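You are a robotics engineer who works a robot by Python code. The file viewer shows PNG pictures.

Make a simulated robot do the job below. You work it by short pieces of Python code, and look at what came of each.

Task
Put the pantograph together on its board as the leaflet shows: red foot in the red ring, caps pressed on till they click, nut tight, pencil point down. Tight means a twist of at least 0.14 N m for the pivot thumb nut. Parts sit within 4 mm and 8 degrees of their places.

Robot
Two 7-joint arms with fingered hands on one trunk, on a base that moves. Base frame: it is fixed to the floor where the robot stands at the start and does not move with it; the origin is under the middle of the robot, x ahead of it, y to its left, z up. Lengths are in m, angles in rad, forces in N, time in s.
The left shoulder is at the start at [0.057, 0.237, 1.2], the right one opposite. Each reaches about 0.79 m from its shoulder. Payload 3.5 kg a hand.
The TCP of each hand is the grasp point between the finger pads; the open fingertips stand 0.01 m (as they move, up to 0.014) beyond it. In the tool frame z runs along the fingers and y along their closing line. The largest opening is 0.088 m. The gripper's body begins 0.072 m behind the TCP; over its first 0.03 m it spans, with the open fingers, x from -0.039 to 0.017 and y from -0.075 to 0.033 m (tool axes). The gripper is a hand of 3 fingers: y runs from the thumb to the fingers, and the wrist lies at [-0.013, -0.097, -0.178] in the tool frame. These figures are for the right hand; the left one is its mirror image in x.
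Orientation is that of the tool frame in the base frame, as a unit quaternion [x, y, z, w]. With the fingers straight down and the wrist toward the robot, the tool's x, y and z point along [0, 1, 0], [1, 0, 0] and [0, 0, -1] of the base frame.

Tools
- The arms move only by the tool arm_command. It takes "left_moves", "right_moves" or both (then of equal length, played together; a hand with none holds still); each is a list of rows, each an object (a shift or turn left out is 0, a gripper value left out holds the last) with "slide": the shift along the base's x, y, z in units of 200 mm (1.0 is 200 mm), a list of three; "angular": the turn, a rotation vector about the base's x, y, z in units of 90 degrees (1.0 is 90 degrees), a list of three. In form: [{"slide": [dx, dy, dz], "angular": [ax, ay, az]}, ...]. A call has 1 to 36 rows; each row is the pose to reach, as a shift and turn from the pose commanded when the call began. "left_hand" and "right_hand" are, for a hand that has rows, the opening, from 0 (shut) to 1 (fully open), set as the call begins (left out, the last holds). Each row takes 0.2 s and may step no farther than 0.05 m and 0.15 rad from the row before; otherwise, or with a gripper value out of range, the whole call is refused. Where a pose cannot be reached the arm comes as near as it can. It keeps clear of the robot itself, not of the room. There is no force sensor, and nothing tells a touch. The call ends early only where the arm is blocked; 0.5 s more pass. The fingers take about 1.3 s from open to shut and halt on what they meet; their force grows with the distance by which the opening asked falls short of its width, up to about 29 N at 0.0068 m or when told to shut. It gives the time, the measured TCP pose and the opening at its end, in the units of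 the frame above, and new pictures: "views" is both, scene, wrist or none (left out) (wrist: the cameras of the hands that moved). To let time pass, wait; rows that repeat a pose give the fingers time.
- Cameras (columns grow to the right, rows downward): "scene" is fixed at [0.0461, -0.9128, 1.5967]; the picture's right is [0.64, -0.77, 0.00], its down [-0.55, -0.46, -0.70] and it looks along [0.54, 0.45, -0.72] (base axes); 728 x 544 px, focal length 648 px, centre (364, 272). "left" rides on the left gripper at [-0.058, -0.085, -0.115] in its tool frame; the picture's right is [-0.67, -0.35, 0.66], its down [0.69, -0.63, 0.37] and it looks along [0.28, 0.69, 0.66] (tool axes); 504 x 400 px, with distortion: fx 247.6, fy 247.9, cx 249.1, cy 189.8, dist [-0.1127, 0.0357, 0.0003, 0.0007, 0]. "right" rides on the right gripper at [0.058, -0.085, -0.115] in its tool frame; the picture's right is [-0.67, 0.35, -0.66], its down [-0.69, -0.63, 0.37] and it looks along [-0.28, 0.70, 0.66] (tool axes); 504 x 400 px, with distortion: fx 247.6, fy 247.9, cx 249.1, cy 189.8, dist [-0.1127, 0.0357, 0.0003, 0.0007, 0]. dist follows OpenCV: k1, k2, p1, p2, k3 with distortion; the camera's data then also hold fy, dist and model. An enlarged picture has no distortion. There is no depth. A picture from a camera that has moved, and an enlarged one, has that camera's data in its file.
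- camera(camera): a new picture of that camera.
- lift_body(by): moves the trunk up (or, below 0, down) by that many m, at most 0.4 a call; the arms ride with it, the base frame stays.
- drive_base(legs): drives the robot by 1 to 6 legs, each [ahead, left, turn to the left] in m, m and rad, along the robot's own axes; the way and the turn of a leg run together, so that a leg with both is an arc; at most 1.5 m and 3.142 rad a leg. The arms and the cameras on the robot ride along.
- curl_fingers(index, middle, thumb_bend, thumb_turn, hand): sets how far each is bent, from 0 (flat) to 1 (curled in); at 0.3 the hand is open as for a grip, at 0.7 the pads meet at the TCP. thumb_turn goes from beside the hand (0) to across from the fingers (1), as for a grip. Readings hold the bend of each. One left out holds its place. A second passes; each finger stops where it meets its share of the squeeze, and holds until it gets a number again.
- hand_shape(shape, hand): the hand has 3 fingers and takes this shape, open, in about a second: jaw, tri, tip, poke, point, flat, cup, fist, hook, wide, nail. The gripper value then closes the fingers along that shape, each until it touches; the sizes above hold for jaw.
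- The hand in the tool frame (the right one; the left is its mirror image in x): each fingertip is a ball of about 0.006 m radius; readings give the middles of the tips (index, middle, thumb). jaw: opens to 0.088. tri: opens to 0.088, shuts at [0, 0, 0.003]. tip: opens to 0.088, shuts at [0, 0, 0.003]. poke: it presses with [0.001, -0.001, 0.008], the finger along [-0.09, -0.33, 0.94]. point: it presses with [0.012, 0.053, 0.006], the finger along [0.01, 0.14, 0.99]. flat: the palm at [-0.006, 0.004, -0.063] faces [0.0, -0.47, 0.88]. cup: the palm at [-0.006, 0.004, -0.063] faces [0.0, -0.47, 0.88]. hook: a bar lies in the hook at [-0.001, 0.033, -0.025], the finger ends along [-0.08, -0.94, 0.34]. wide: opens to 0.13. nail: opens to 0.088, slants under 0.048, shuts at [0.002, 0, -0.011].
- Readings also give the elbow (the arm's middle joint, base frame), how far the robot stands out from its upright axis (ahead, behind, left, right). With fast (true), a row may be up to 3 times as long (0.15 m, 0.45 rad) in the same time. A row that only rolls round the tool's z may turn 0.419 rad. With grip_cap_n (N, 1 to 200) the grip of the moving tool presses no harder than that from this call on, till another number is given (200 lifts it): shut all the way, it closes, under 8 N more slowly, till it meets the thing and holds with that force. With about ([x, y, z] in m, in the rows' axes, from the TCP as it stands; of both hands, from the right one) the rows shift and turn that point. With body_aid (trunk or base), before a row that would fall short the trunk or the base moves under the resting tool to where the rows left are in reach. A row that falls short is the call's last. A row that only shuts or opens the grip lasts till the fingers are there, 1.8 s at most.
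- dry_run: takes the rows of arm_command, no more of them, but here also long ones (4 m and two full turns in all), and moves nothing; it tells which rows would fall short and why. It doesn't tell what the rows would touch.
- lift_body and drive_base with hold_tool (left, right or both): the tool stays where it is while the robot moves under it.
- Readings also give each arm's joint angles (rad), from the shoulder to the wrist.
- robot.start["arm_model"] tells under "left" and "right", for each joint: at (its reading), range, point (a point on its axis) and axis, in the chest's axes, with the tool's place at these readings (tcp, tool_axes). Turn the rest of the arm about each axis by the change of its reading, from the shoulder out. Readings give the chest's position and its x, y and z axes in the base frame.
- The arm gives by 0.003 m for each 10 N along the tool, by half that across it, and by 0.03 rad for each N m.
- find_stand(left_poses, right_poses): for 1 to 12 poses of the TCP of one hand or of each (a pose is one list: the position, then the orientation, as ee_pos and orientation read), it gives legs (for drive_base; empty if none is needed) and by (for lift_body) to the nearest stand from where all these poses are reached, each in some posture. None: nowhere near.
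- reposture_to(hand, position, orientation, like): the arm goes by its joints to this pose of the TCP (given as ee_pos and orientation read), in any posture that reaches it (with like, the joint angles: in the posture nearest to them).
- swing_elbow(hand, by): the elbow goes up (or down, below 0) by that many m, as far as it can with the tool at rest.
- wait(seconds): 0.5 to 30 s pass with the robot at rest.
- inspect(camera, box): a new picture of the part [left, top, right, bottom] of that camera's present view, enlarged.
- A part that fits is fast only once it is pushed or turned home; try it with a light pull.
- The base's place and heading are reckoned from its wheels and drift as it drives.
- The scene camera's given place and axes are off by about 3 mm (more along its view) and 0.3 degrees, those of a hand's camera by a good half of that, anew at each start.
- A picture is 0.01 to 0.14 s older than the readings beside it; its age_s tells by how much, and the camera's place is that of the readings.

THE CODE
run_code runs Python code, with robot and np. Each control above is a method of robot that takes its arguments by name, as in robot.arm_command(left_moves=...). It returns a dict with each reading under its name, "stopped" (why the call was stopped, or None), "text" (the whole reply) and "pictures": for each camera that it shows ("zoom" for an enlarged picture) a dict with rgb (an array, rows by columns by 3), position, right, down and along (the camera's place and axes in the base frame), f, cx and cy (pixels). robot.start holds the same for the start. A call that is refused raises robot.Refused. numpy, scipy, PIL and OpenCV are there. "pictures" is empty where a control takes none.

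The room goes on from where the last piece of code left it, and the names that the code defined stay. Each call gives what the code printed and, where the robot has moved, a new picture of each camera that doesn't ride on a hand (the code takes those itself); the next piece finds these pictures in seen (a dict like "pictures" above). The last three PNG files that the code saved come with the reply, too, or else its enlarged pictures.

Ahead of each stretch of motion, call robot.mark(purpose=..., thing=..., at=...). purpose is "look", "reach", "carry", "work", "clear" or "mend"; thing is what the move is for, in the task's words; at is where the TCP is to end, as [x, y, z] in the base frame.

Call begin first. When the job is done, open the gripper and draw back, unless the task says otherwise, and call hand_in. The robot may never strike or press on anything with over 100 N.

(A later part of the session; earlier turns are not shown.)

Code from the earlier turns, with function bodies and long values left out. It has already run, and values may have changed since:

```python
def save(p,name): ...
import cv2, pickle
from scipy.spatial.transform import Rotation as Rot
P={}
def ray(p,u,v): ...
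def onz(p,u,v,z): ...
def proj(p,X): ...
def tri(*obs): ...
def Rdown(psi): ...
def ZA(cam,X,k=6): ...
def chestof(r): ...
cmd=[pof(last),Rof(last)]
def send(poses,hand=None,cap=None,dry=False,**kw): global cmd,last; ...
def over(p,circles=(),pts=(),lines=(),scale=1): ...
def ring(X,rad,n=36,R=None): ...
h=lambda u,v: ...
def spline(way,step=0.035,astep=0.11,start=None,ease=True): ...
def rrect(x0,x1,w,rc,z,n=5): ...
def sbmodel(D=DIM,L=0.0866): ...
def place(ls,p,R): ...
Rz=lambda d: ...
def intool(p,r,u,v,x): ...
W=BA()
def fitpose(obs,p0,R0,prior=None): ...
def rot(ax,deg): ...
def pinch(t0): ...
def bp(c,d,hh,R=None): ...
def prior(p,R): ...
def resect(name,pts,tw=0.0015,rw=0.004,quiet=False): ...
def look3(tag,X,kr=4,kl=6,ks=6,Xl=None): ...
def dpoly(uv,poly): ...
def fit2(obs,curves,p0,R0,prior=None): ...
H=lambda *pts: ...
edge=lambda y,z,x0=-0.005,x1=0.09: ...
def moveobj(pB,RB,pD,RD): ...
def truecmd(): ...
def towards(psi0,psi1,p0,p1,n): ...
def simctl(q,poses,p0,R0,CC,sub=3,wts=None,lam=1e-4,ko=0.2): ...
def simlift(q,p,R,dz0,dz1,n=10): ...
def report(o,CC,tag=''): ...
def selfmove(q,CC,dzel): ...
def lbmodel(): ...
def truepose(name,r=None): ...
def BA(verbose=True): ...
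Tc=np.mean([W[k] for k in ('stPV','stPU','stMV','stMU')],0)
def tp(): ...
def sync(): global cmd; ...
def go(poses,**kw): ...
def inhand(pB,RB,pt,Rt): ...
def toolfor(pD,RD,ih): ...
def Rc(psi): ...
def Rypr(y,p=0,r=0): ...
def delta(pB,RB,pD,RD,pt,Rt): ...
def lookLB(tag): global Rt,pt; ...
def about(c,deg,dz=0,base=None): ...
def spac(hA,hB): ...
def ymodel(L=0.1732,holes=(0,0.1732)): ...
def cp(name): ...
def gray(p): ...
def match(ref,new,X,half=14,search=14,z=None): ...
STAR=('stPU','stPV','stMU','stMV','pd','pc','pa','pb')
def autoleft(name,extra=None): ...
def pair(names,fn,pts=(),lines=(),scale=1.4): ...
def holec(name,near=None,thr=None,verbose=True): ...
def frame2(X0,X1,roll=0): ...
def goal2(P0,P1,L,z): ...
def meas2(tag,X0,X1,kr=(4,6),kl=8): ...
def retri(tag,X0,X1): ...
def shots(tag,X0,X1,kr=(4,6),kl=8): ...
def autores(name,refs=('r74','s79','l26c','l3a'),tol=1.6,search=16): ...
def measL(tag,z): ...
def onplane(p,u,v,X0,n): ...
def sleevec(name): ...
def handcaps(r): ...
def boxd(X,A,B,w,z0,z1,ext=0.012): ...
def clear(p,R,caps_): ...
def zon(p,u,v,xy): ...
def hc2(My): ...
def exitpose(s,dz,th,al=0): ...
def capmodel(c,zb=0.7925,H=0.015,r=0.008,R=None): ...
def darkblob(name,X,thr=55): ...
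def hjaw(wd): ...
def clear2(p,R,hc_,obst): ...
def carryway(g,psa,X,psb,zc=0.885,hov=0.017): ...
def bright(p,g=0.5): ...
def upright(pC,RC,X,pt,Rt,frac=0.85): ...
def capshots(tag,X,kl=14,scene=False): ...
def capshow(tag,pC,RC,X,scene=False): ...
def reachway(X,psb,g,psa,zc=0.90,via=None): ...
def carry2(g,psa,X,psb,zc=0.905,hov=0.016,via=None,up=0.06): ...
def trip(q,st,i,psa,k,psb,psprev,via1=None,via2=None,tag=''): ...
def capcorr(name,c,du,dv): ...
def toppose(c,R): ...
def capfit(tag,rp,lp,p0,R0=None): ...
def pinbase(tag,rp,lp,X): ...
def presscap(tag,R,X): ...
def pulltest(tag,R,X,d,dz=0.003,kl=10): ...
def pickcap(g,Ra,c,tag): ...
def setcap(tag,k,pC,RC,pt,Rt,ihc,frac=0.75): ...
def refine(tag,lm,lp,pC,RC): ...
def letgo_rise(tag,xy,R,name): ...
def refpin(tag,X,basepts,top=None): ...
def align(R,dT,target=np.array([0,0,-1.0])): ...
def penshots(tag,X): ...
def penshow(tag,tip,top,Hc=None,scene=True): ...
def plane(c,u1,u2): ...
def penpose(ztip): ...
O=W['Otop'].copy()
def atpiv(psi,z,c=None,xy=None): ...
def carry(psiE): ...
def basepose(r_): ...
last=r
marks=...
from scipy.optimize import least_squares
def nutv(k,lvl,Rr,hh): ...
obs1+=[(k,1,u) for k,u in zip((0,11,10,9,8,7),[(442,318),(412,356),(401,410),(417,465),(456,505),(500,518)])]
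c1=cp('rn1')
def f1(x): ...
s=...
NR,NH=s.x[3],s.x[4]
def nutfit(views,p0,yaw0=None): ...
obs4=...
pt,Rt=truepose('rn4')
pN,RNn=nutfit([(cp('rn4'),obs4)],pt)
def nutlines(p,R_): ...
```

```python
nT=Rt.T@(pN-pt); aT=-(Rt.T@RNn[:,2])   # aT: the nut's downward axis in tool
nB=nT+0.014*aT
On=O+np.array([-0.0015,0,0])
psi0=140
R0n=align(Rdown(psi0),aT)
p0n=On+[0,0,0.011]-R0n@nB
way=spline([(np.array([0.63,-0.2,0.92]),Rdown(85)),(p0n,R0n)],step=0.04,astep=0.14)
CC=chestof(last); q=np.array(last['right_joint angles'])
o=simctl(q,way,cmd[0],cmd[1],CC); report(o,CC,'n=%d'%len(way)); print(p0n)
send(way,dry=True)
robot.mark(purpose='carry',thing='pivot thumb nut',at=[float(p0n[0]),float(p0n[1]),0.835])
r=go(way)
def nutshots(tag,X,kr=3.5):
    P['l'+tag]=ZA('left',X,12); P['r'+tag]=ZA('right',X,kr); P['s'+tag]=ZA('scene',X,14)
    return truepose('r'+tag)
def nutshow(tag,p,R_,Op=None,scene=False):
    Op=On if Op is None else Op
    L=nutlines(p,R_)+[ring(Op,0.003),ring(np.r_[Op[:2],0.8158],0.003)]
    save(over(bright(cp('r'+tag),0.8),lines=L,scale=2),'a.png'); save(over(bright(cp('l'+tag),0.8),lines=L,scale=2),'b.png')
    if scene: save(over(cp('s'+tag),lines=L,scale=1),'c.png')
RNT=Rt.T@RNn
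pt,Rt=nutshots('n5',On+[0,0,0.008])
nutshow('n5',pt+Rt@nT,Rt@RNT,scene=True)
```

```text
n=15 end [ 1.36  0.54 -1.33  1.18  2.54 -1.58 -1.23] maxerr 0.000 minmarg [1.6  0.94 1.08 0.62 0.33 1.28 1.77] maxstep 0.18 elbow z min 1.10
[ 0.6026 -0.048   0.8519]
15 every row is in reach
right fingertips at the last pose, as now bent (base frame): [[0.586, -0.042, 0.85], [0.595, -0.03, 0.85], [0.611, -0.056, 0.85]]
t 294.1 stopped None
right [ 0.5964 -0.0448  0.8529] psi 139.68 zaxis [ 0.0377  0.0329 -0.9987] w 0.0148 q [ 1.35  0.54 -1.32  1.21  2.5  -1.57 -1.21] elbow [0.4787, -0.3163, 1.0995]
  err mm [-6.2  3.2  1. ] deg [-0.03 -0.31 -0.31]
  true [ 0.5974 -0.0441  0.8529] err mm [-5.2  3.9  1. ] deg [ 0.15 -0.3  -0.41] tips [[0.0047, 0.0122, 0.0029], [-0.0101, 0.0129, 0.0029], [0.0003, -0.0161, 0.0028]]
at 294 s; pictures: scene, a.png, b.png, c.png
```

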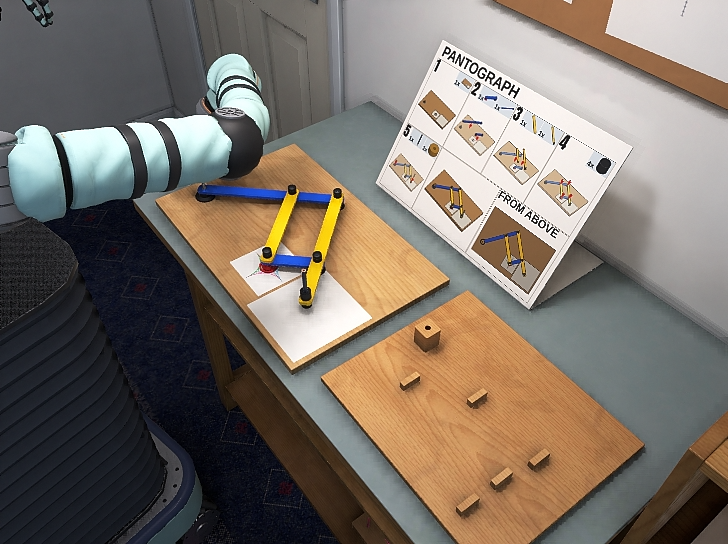

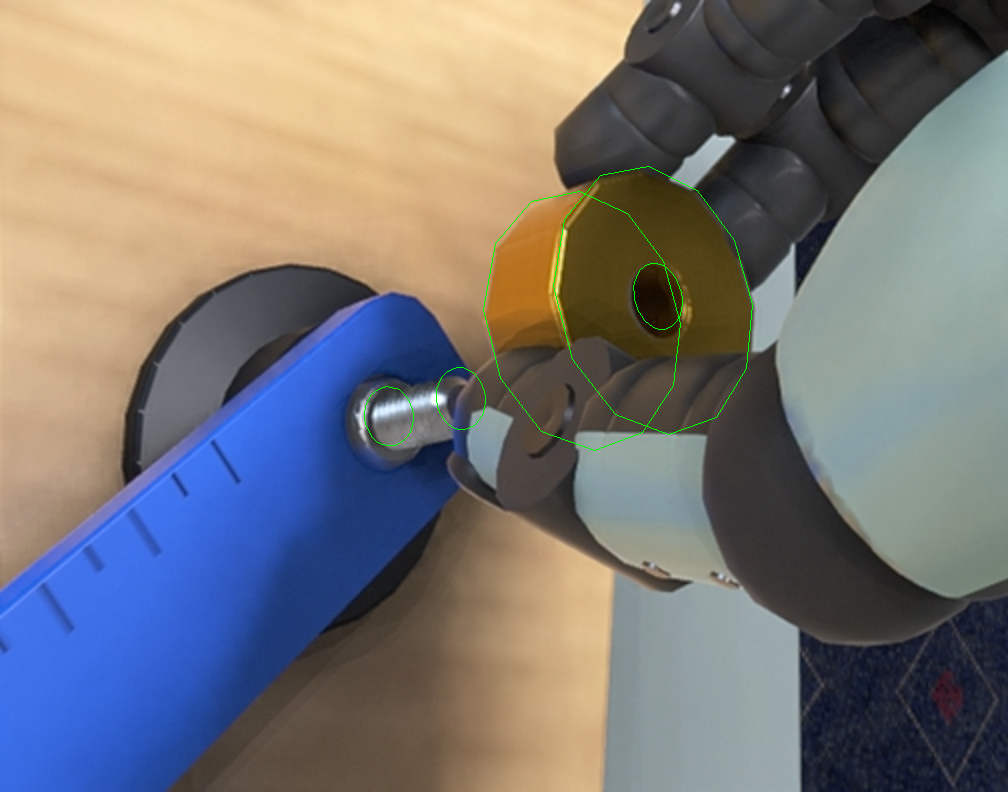

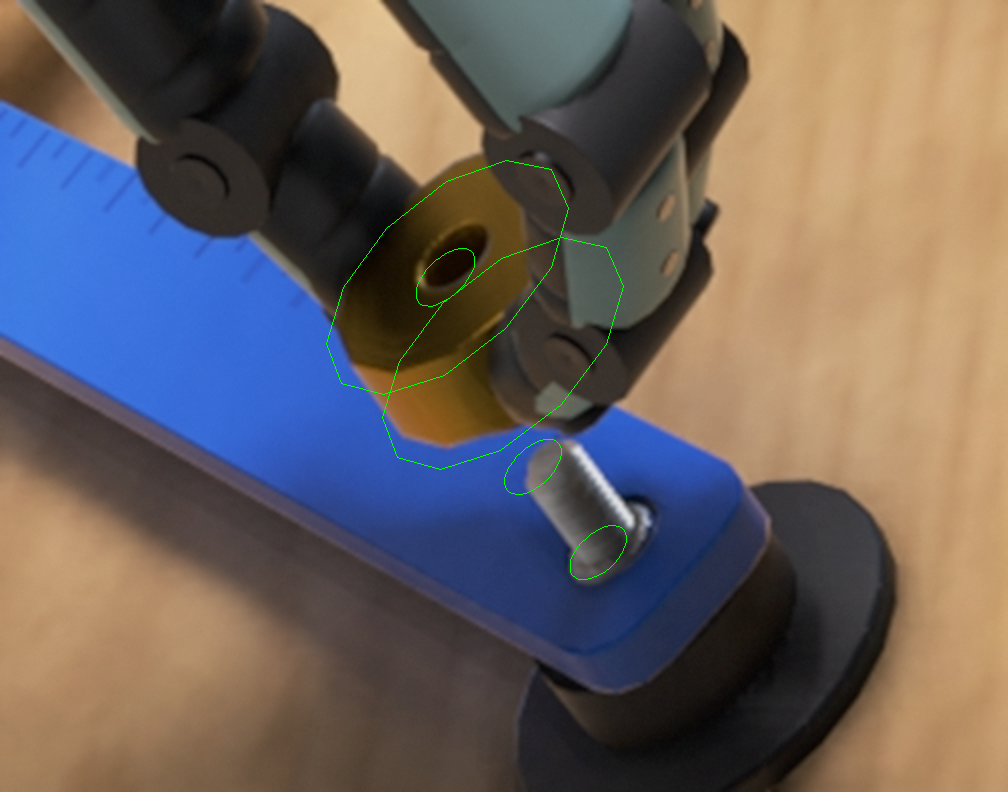

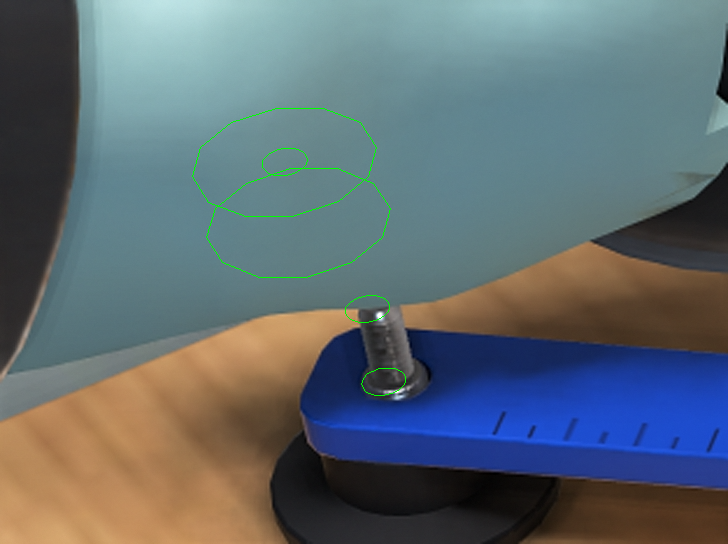

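```python
cr,cl=cp('rn5'),cp('ln5')
Ob,e=tri((cr,*h(386,422)),(cl,*h(611,542))); print('bush',Ob,e)
Ot,e=tri((cr,*h(461,405)),(cl,*h(550,463))); print('top',Ot,e)
Nt,e=tri((cr,*h(660,301)),(cl,*h(453,257))); print('nut',Nt,e,'model',pt+Rt@nT)
print('right only',onz(cr,*h(386,422),0.8158),'scene',onz(cp('sn5'),396,382,0.8158))
P['rn5z']=ZA('right',pt+Rt@np.array([-0.002,-0.003,0.012]),5.0)
P['ln5z']=ZA('left',On+[-0.003,0,0.012],20)
save(over(bright(cp('rn5z'),0.7),scale=2),'a.png'); save(over(bright(cp('ln5z'),0.6),scale=2),'b.png')
```

```text
bush [ 0.6044 -0.0457  0.8156] [0.0009, 0.0009]
top [ 0.6043 -0.0451  0.8278] [0.001, 0.001]
nut [ 0.5992 -0.0421  0.8551] [0.0009, 0.0009] model [ 0.5996 -0.0413  0.8544]
right only [ 0.6053 -0.0456  0.8158] scene [ 0.6058 -0.0465  0.8158]
at 294 s; pictures: a.png, b.png
```

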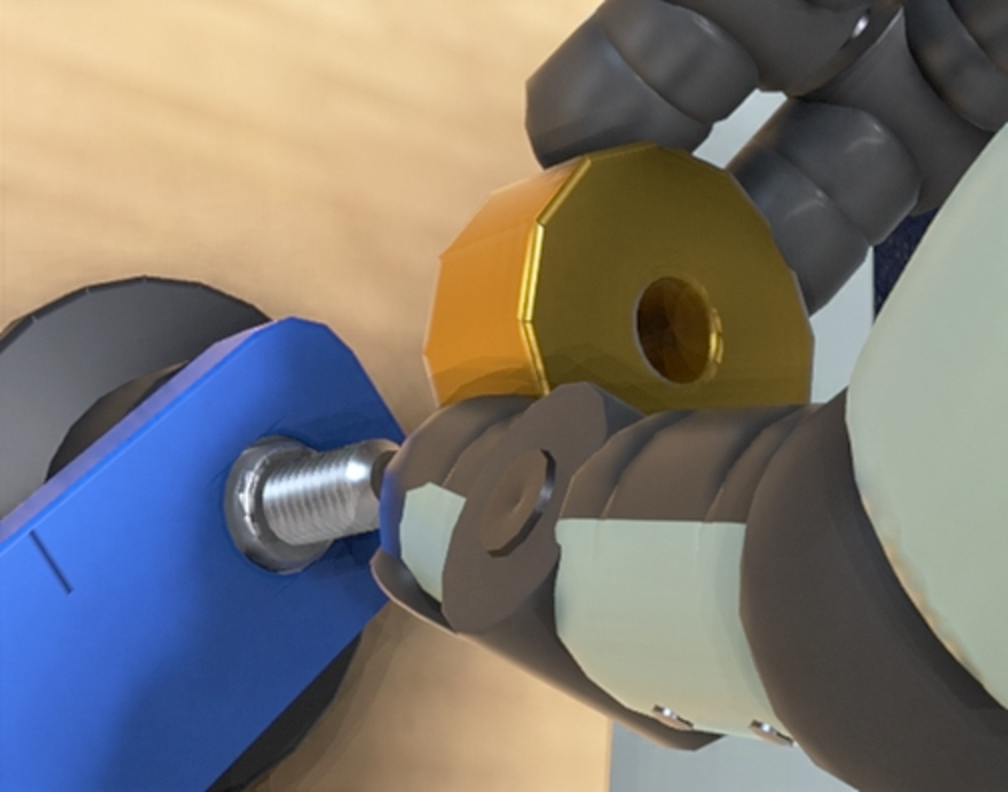

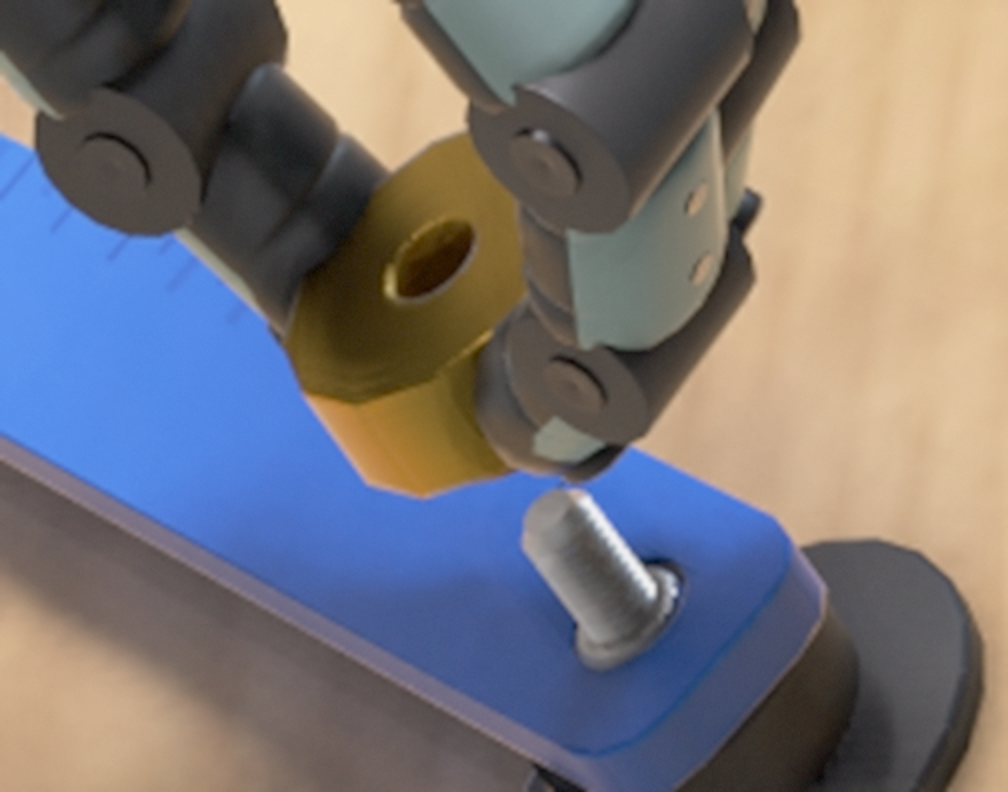

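```python
def shifted(c_,X,u):
    # copy of a camera, moved across its view so that X falls on pixel u (2x display)
    c2=dict(c_); r_=ray(c_,*h(*u)); r_=r_[1] if isinstance(r_,tuple) else r_; r_=np.array(r_)/np.linalg.norm(r_)
    v=X-np.array(c_['position']); c2['position']=np.array(c_['position'])+(v-r_*(v@r_)); return c2
On=np.r_[(Ob[:2]+Ot[:2])/2,0.8280]
crz=cp('rn5z'); clz=cp('ln5z')
Obr=onz(crz,*h(281,504),0.8156); print(Obr)
On=np.r_[Obr[:2],0.828]
clz=shifted(clz,On,(553,521))
pm,Rm=pt+Rt@nT,Rt@RNT
def assign(c_,pts,p,R_):
    out=[]
    for l,u in pts:
        d_=[np.linalg.norm(np.ravel(proj(c_,p+R_@nutv(k,l,NR,NH)))-np.array(h(*u))) for k in range(12)]
        out.append((int(np.argmin(d_)),l,u))
    return out
oR=assign(crz,[(0,(589,156)),(0,(654,143)),(0,(728,172)),(0,(814,342)),(0,(526,320)),(0,(540,222)),(1,(491,193)),(1,(441,257)),(1,(423,354))],pm,Rm)+[(None,0,(678,331))]
oL=assign(clz,[(1,(424,498)),(1,(372,484)),(0,(356,403)),(0,(305,393))],pm,Rm)+[(None,0,(431,260))]
print(oR,oL)
yaw=np.arctan2(Rm[1,0],Rm[0,0])
pN,RNn=nutfit([(crz,oR),(clz,oL)],pm,yaw)
print('in tool',Rt.T@(pN-pt),Rt.T@RNn[:,2],'to pivot',On-pN)
L=nutlines(pN,RNn)+[ring(On,0.003),ring(np.r_[On[:2],0.8156],0.0045)]
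save(over(bright(crz,0.7),lines=L,scale=2),'a.png'); save(over(bright(clz,0.6),lines=L,scale=2),'b.png')
```

```text
[ 0.6052 -0.0456  0.8156]
[(0, 0, (589, 156)), (1, 0, (654, 143)), (2, 0, (728, 172)), (4, 0, (814, 342)), (10, 0, (526, 320)), (11, 0, (540, 222)), (0, 1, (491, 193)), (11, 1, (441, 257)), (10, 1, (423, 354)), (None, 0, (678, 331))] [(5, 1, (424, 498)), (6, 1, (372, 484)), (5, 0, (356, 403)), (6, 0, (305, 393)), (None, 0, (431, 260))]
nut top [ 0.6002 -0.0426  0.8559] axis [-0.0124  0.0047  0.9999] tilt 0.8 yaw 26.3 res 2.8
in tool [-0.0031 -0.0012 -0.0028] [-0.0473  0.0071 -0.9989] to pivot [ 0.005  -0.003  -0.0279]
at 294 s; pictures: a.png, b.png
```

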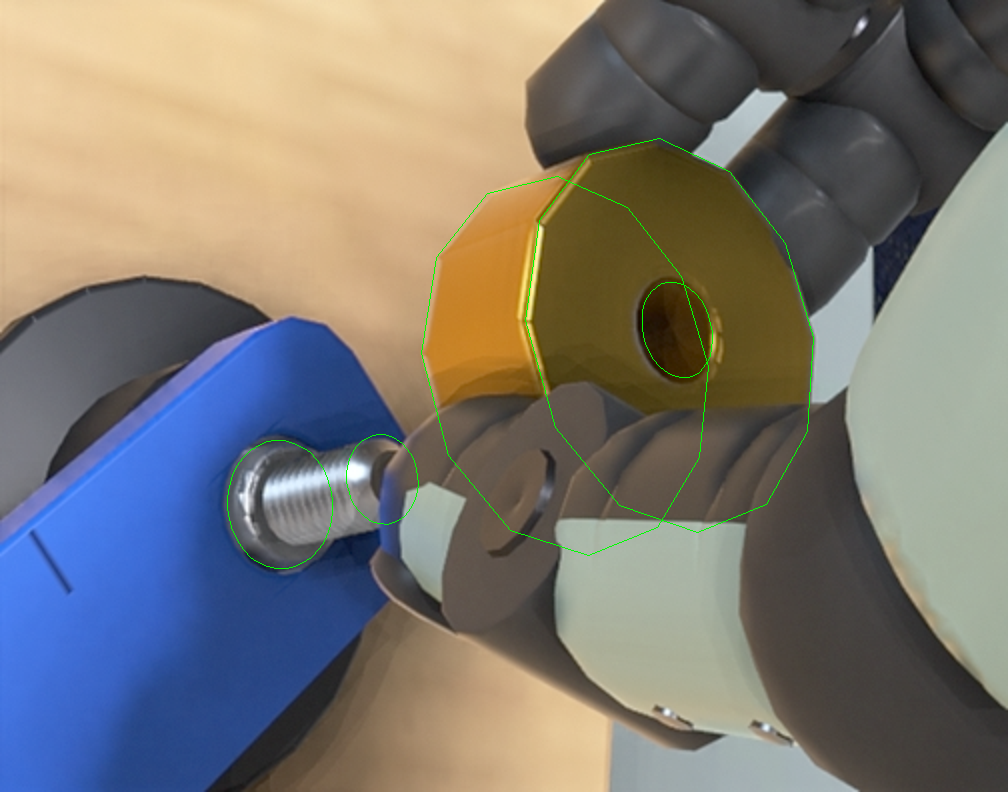

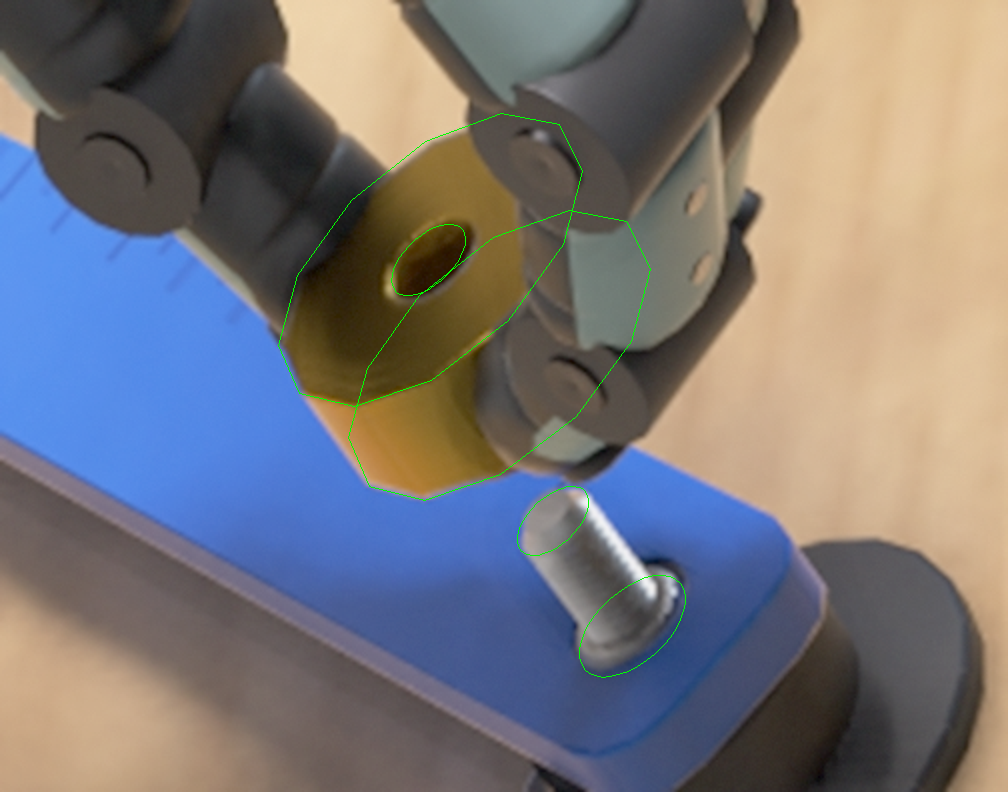

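```python
nT=Rt.T@(pN-pt); RNT=Rt.T@RNn
def nutmove(pN,RNn,target,frac=1.0):
    Rf=align(np.eye(3),RNn[:,2],np.array([0,0,1.0]))
    Rf=Rot.from_rotvec(Rot.from_matrix(Rf).as_rotvec()*frac).as_matrix()
    Rn_=Rf@cmd[1]; pc_=cmd[0]+cmd[1]@nT+(target-pN)
    return (pc_-Rn_@nT,Rn_)
tg=nutmove(pN,RNn,np.r_[On[:2],0.8442])
mid=((cmd[0]+tg[0])/2+[0.0015,-0.001,0],tg[1])
r=go([mid,tg])
def nutshots(tag,X):
    P['l'+tag]=ZA('left',X,18); P['r'+tag]=ZA('right',X,5.0)
    return truepose('r'+tag)
pt,Rt=nutshots('n6',On+[0,0,0.003])
nutshow('n6',pt+Rt@nT,Rt@RNT)
print(pt+Rt@nT,(Rt@RNT)[:,2])
```

```text
t 294.9 stopped None
right [ 0.6017 -0.0495  0.8414] psi 139.56 zaxis [ 0.0183  0.0415 -0.999 ] w 0.0148 q [ 1.33  0.51 -1.31  1.13  2.52 -1.61 -1.25] elbow [0.4777, -0.311, 1.0882]
  err mm [-5.9  1.4  1.2] deg [ 0.19  0.1  -0.44]
  true [ 0.6029 -0.0485  0.8424] err mm [-4.7  2.5  2.1] deg [ 0.24  0.18 -0.35] tips [[0.0047, 0.0122, 0.0029], [-0.0101, 0.0129, 0.0029], [0.0003, -0.0161, 0.0028]]
[ 0.6057 -0.047   0.8453] [ 0.0083 -0.0018  1.    ]
at 295 s; pictures: scene, a.png, b.png
```

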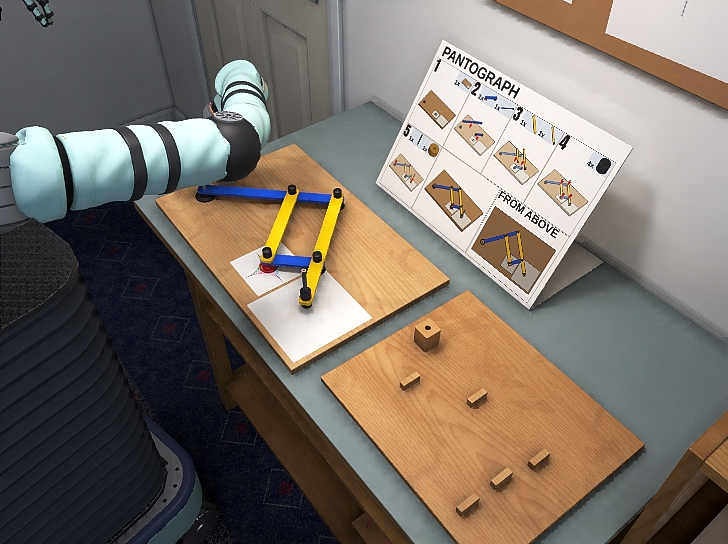

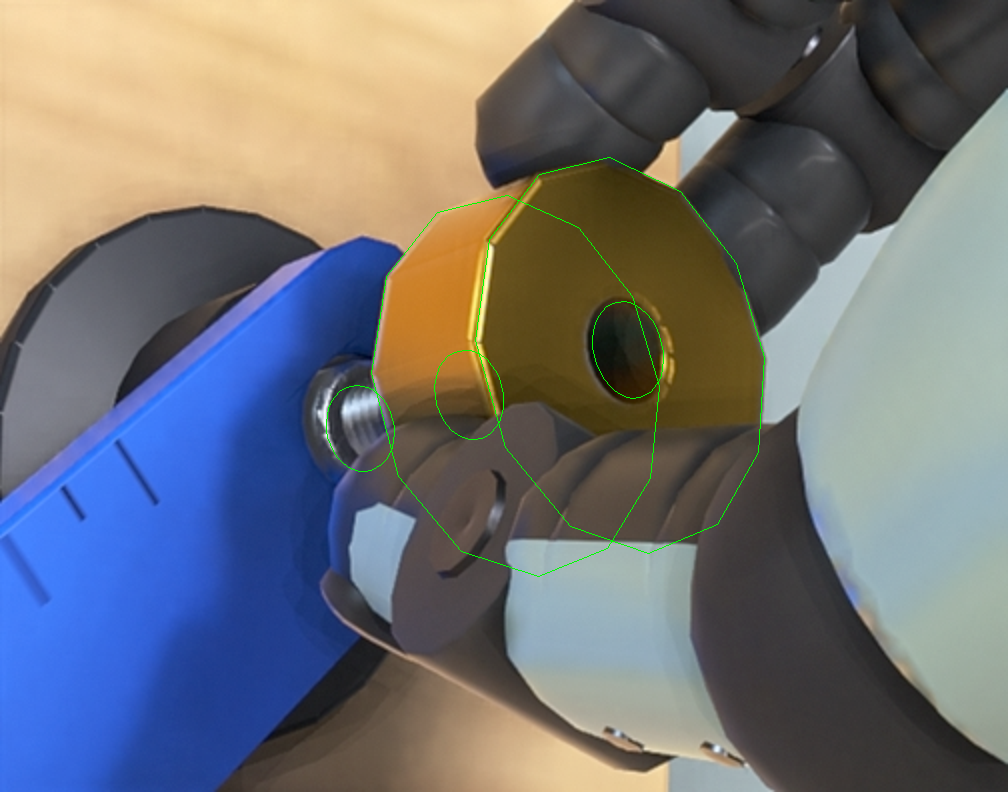

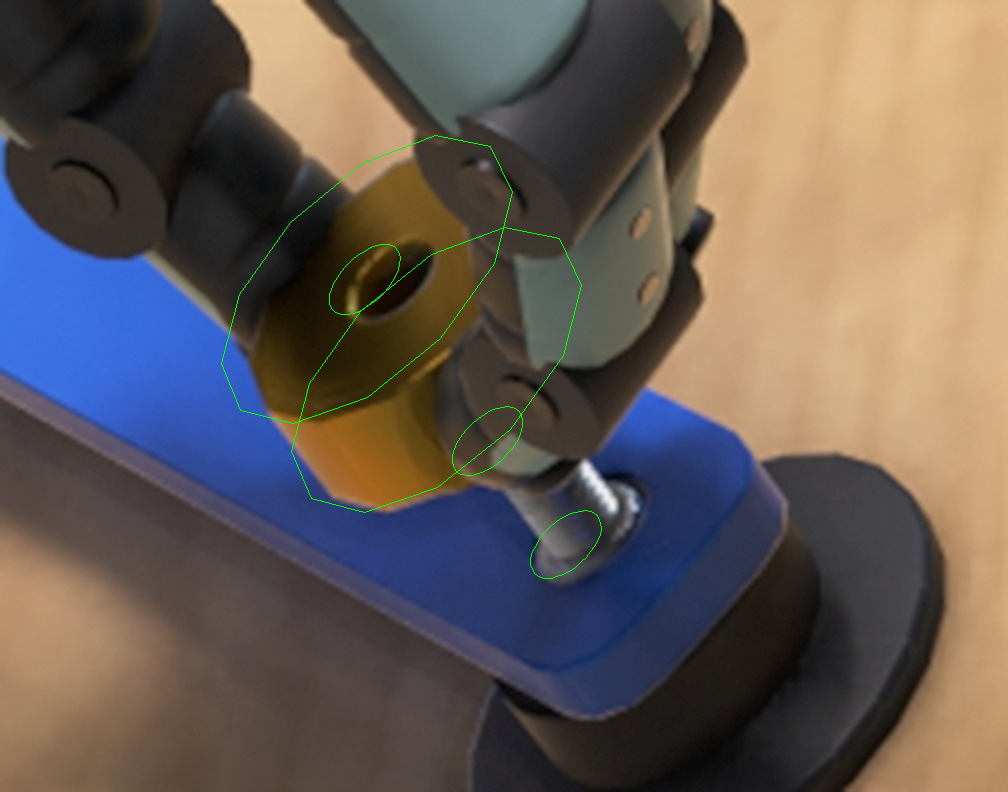

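```python
cr,cl=cp('rn6'),cp('ln6')
Ob3=np.r_[On[:2],0.8156]
crs=shifted(cr,Ob3,(357,420)); cls_=shifted(cl,Ob3,(590,533))
Nt,e=tri((crs,*h(630,349)),(cls_,*h(389,283))); print('nut',Nt,e,'offset to axis mm',(On-Nt)*1000)
L=nutlines(Nt,Rt@RNT)+[ring(On,0.003),ring(Ob3,0.0045)]
save(over(bright(crs,0.7),lines=L,scale=2),'a.png'); save(over(bright(cls_,0.6),lines=L,scale=2),'b.png')
```

```text
nut [ 0.6061 -0.0461  0.8446] [0.0, 0.0] offset to axis mm [ -0.9296   0.5097 -16.6123]
at 295 s; pictures: a.png, b.png
```

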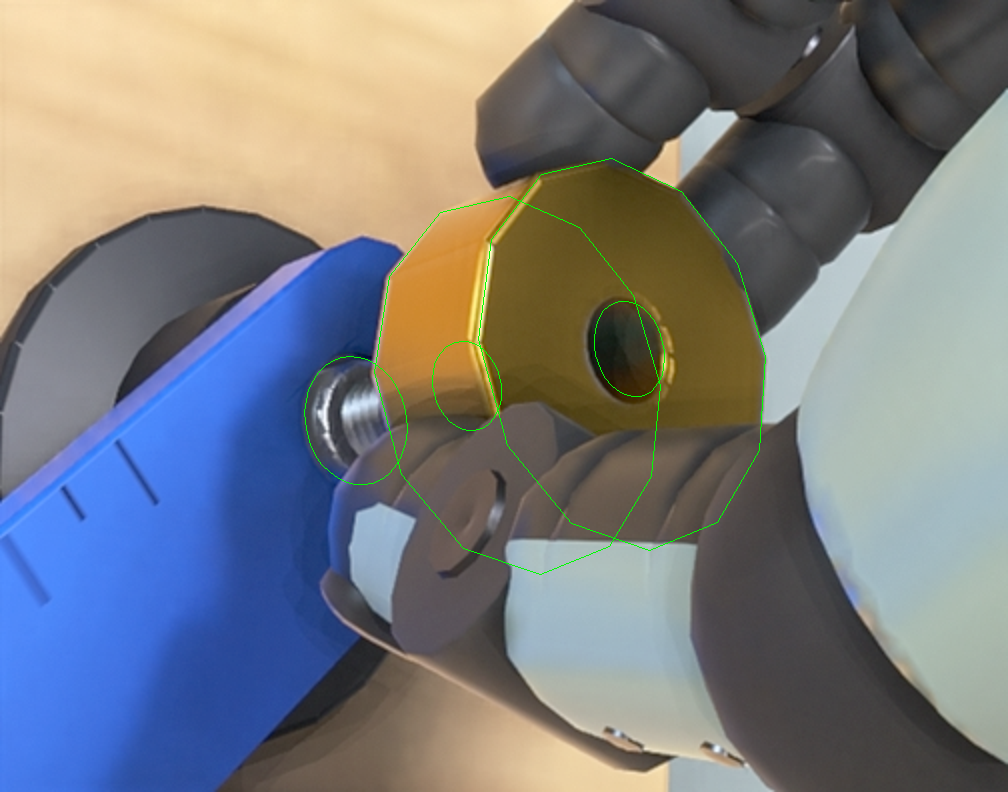

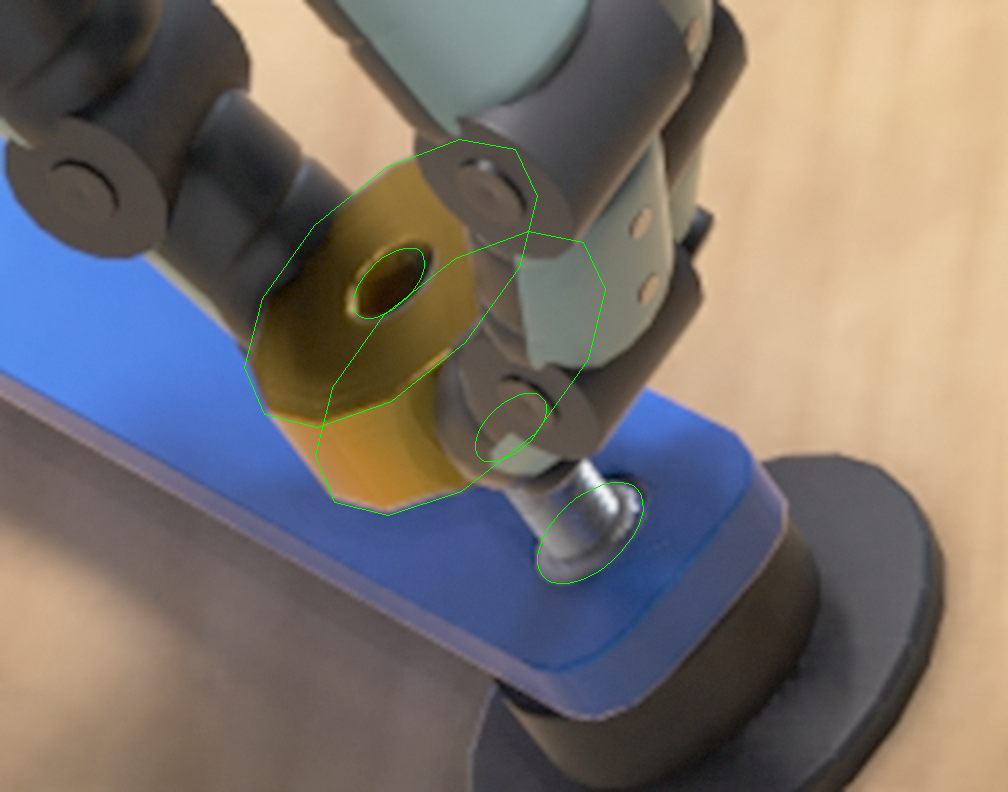

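```python
pb_=cmd[0]+np.r_[(On-Nt)[:2],0]; Rk=cmd[1].copy()
r=go([(pb_+[0,0,dz],Rk) for dz in (-0.001,-0.0035,-0.006)])
pt,Rt=nutshots('n7',On+[0,0,0.0])
nutshow('n7',pt+Rt@nT,Rt@RNT)
print(pt+Rt@nT,(Rt@RNT)[:,2])
```

```text
t 295.7 stopped None
right [ 0.6023 -0.0482  0.8344] psi 139.56 zaxis [ 0.0183  0.0415 -0.999 ] w 0.0148 q [ 1.32  0.5  -1.31  1.11  2.52 -1.6  -1.26] elbow [0.4825, -0.3029, 1.0862]
  err mm [-4.3  2.2  0.2] deg [ 0.19  0.1  -0.44]
  true [ 0.6035 -0.0463  0.834 ] err mm [-3.1  4.1 -0.3] deg [ 0.18  0.16 -0.27] tips [[0.0047, 0.0122, 0.0029], [-0.0101, 0.0129, 0.0029], [0.0003, -0.0161, 0.0028]]
[ 0.6064 -0.0448  0.8369] [ 0.0081 -0.0007  1.    ]
at 296 s; pictures: scene, a.png, b.png
```

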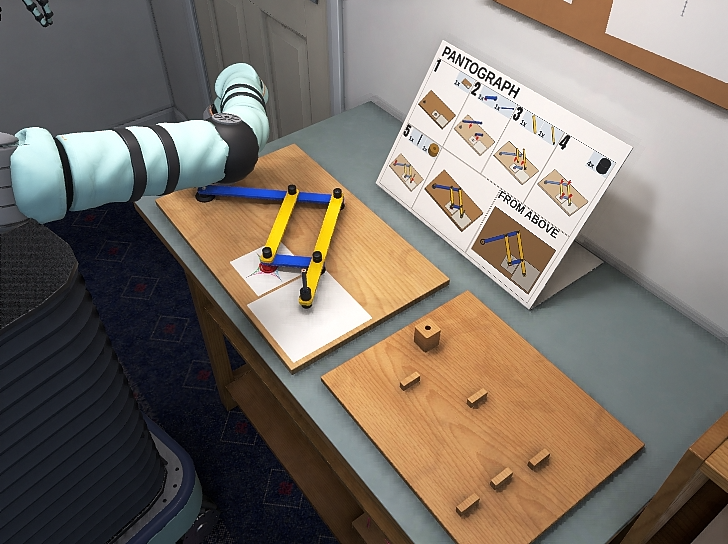

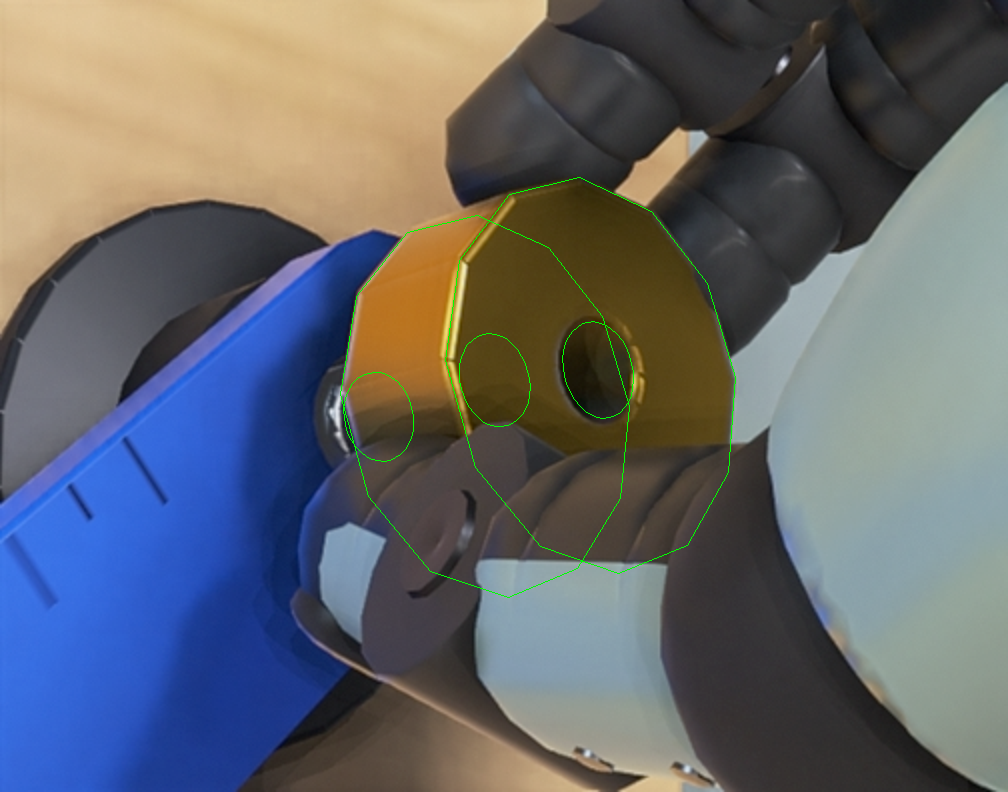

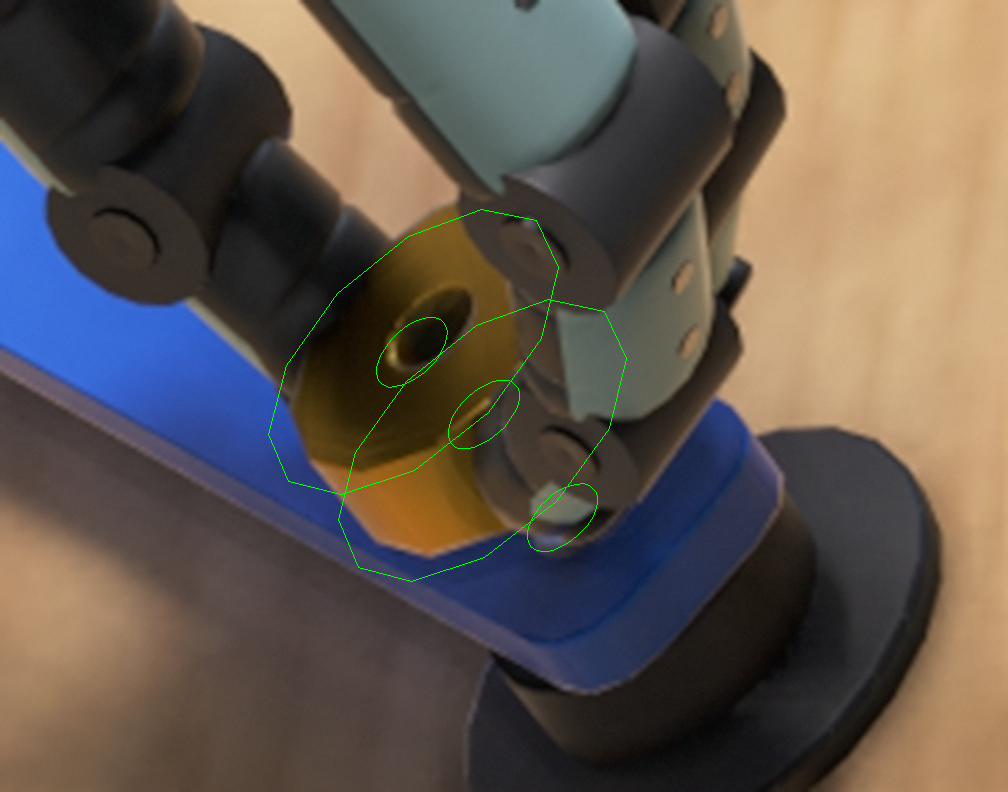

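```python
XL=On+[0,0,0.003]
def lreg(name):
    A=cv2.cvtColor(P['ln6']['rgb'],cv2.COLOR_RGB2GRAY).astype(np.float32); B=cv2.cvtColor(P[name]['rgb'],cv2.COLOR_RGB2GRAY).astype(np.float32)
    x0,y0,x1,y1=385,300,480,372
    m=cv2.matchTemplate(B,A[y0:y1,x0:x1],cv2.TM_CCOEFF_NORMED); _,mx,_,(u,v)=cv2.minMaxLoc(m)
    du=dv=0
    if 0<u<m.shape[1]-1: du=0.5*(m[v,u-1]-m[v,u+1])/(m[v,u-1]-2*m[v,u]+m[v,u+1])
    if 0<v<m.shape[0]-1: dv=0.5*(m[v-1,u]-m[v+1,u])/(m[v-1,u]-2*m[v,u]+m[v+1,u])
    sh=np.array([u+du-x0,v+dv-y0])*2
    print('left shift',sh.round(1),'score %.2f'%mx)
    return shifted(cp(name),Ob3,tuple(np.array([590,533])+sh))
def nutlook(tag,ztop,yawR=None):
    P['l'+tag]=ZA('left',XL,18); P['r'+tag]=ZA('right',On+[0,0,0.0],5.0)
    pt,Rt=truepose('r'+tag); cl_=lreg('l'+tag)
    Rn_=Rt@RNT if yawR is None else yawR
    print('nut by hand',pt+Rt@nT)
    save(over(bright(cp('r'+tag),0.7),lines=nutlines(pt+Rt@nT,Rn_),scale=2),'a.png')
    save(over(bright(cl_,0.6),lines=nutlines(np.r_[On[:2],ztop],Rn_),scale=2),'b.png')
    return pt,Rt,cl_
pb_[:2]+=[-0.0004,-0.0002]
r=go([(pb_+[0,0,dz],Rk) for dz in (-0.008,-0.010)])
pt,Rt,cl_=nutlook('n8',0.8342)
```

```text
t 296.2 stopped None
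right [ 0.6014 -0.0489  0.8316] psi 139.56 zaxis [ 0.0183  0.0415 -0.999 ] w 0.0148 q [ 1.32  0.5  -1.31  1.11  2.51 -1.6  -1.26] elbow [0.4767, -0.306, 1.0868]
  err mm [-4.8  1.7  1.4] deg [ 0.19  0.1  -0.44]
  true [ 0.6035 -0.0483  0.8312] err mm [-2.7  2.4  1. ] deg [ 0.13  0.07 -0.39] tips [[0.0047, 0.0122, 0.0029], [-0.0101, 0.0129, 0.0029], [0.0003, -0.0161, 0.0028]]
left shift [-1.7  2.4] score 0.99
nut by hand [ 0.6064 -0.0468  0.8342]
at 296 s; pictures: scene, a.png, b.png
```

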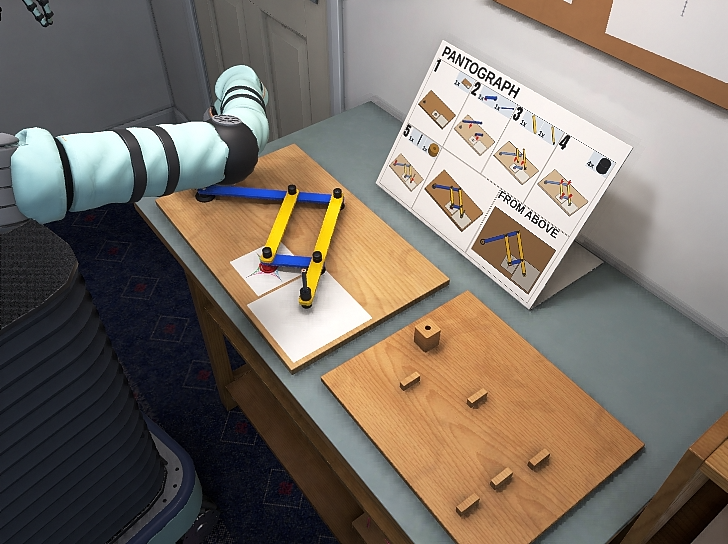

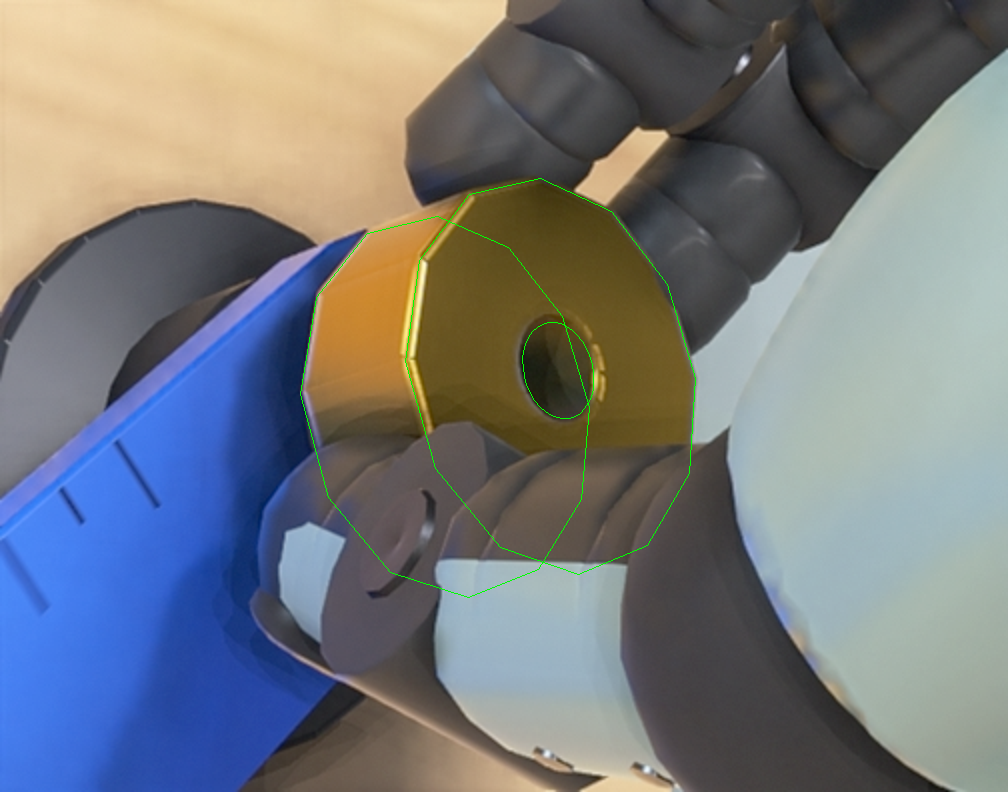

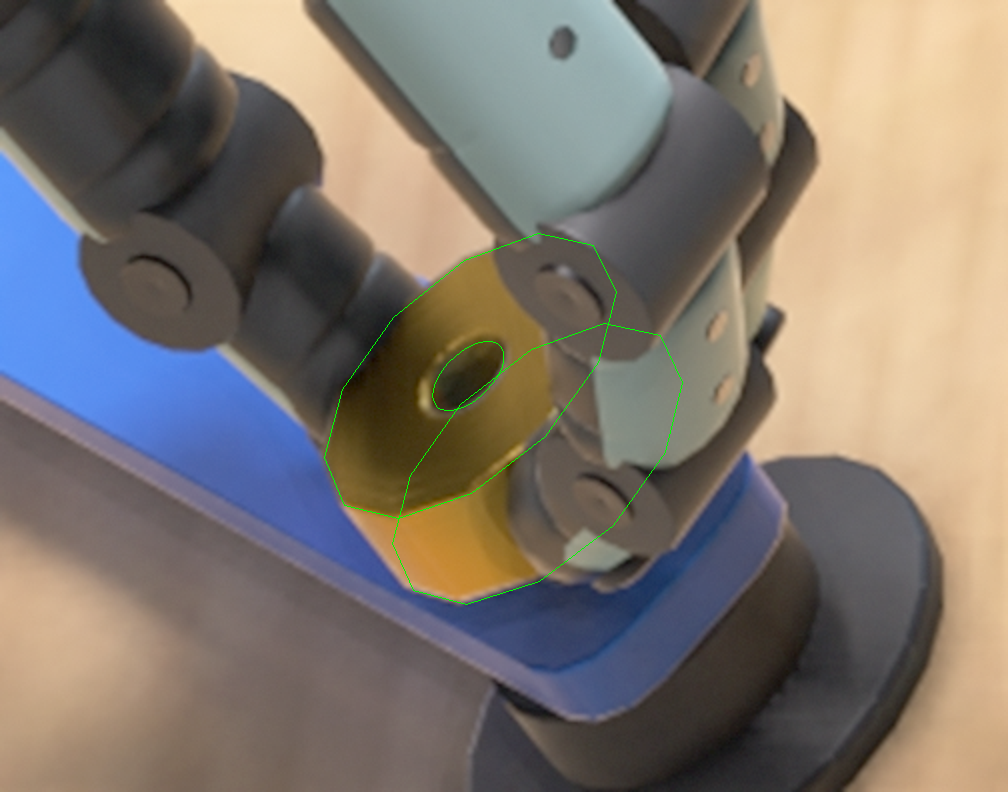

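```python
r=go([(pb_+[0,0,dz],Rk) for dz in (-0.012,-0.0135)])
pt,Rt,cl_=nutlook('n9',0.8307)
```

```text
t 296.9 stopped None
right [ 0.6021 -0.0478  0.8309] psi 139.56 zaxis [ 0.0201  0.0423 -0.9989] w 0.0152 q [ 1.31  0.49 -1.31  1.1   2.51 -1.6  -1.27] elbow [0.4764, -0.3063, 1.0874]
  err mm [-4.1  2.8  4.2] deg [ 0.24 -0.   -0.44]
  true [ 0.6026 -0.0478  0.8315] err mm [-3.6  2.8  4.8] deg [ 0.28  0.12 -0.28] tips [[0.0047, 0.0122, 0.0029], [-0.0101, 0.0129, 0.0029], [0.0003, -0.0161, 0.0028]]
left shift [19.7  3.6] score 0.99
nut by hand [ 0.6055 -0.0463  0.8345]
at 297 s; pictures: scene, a.png, b.png
```

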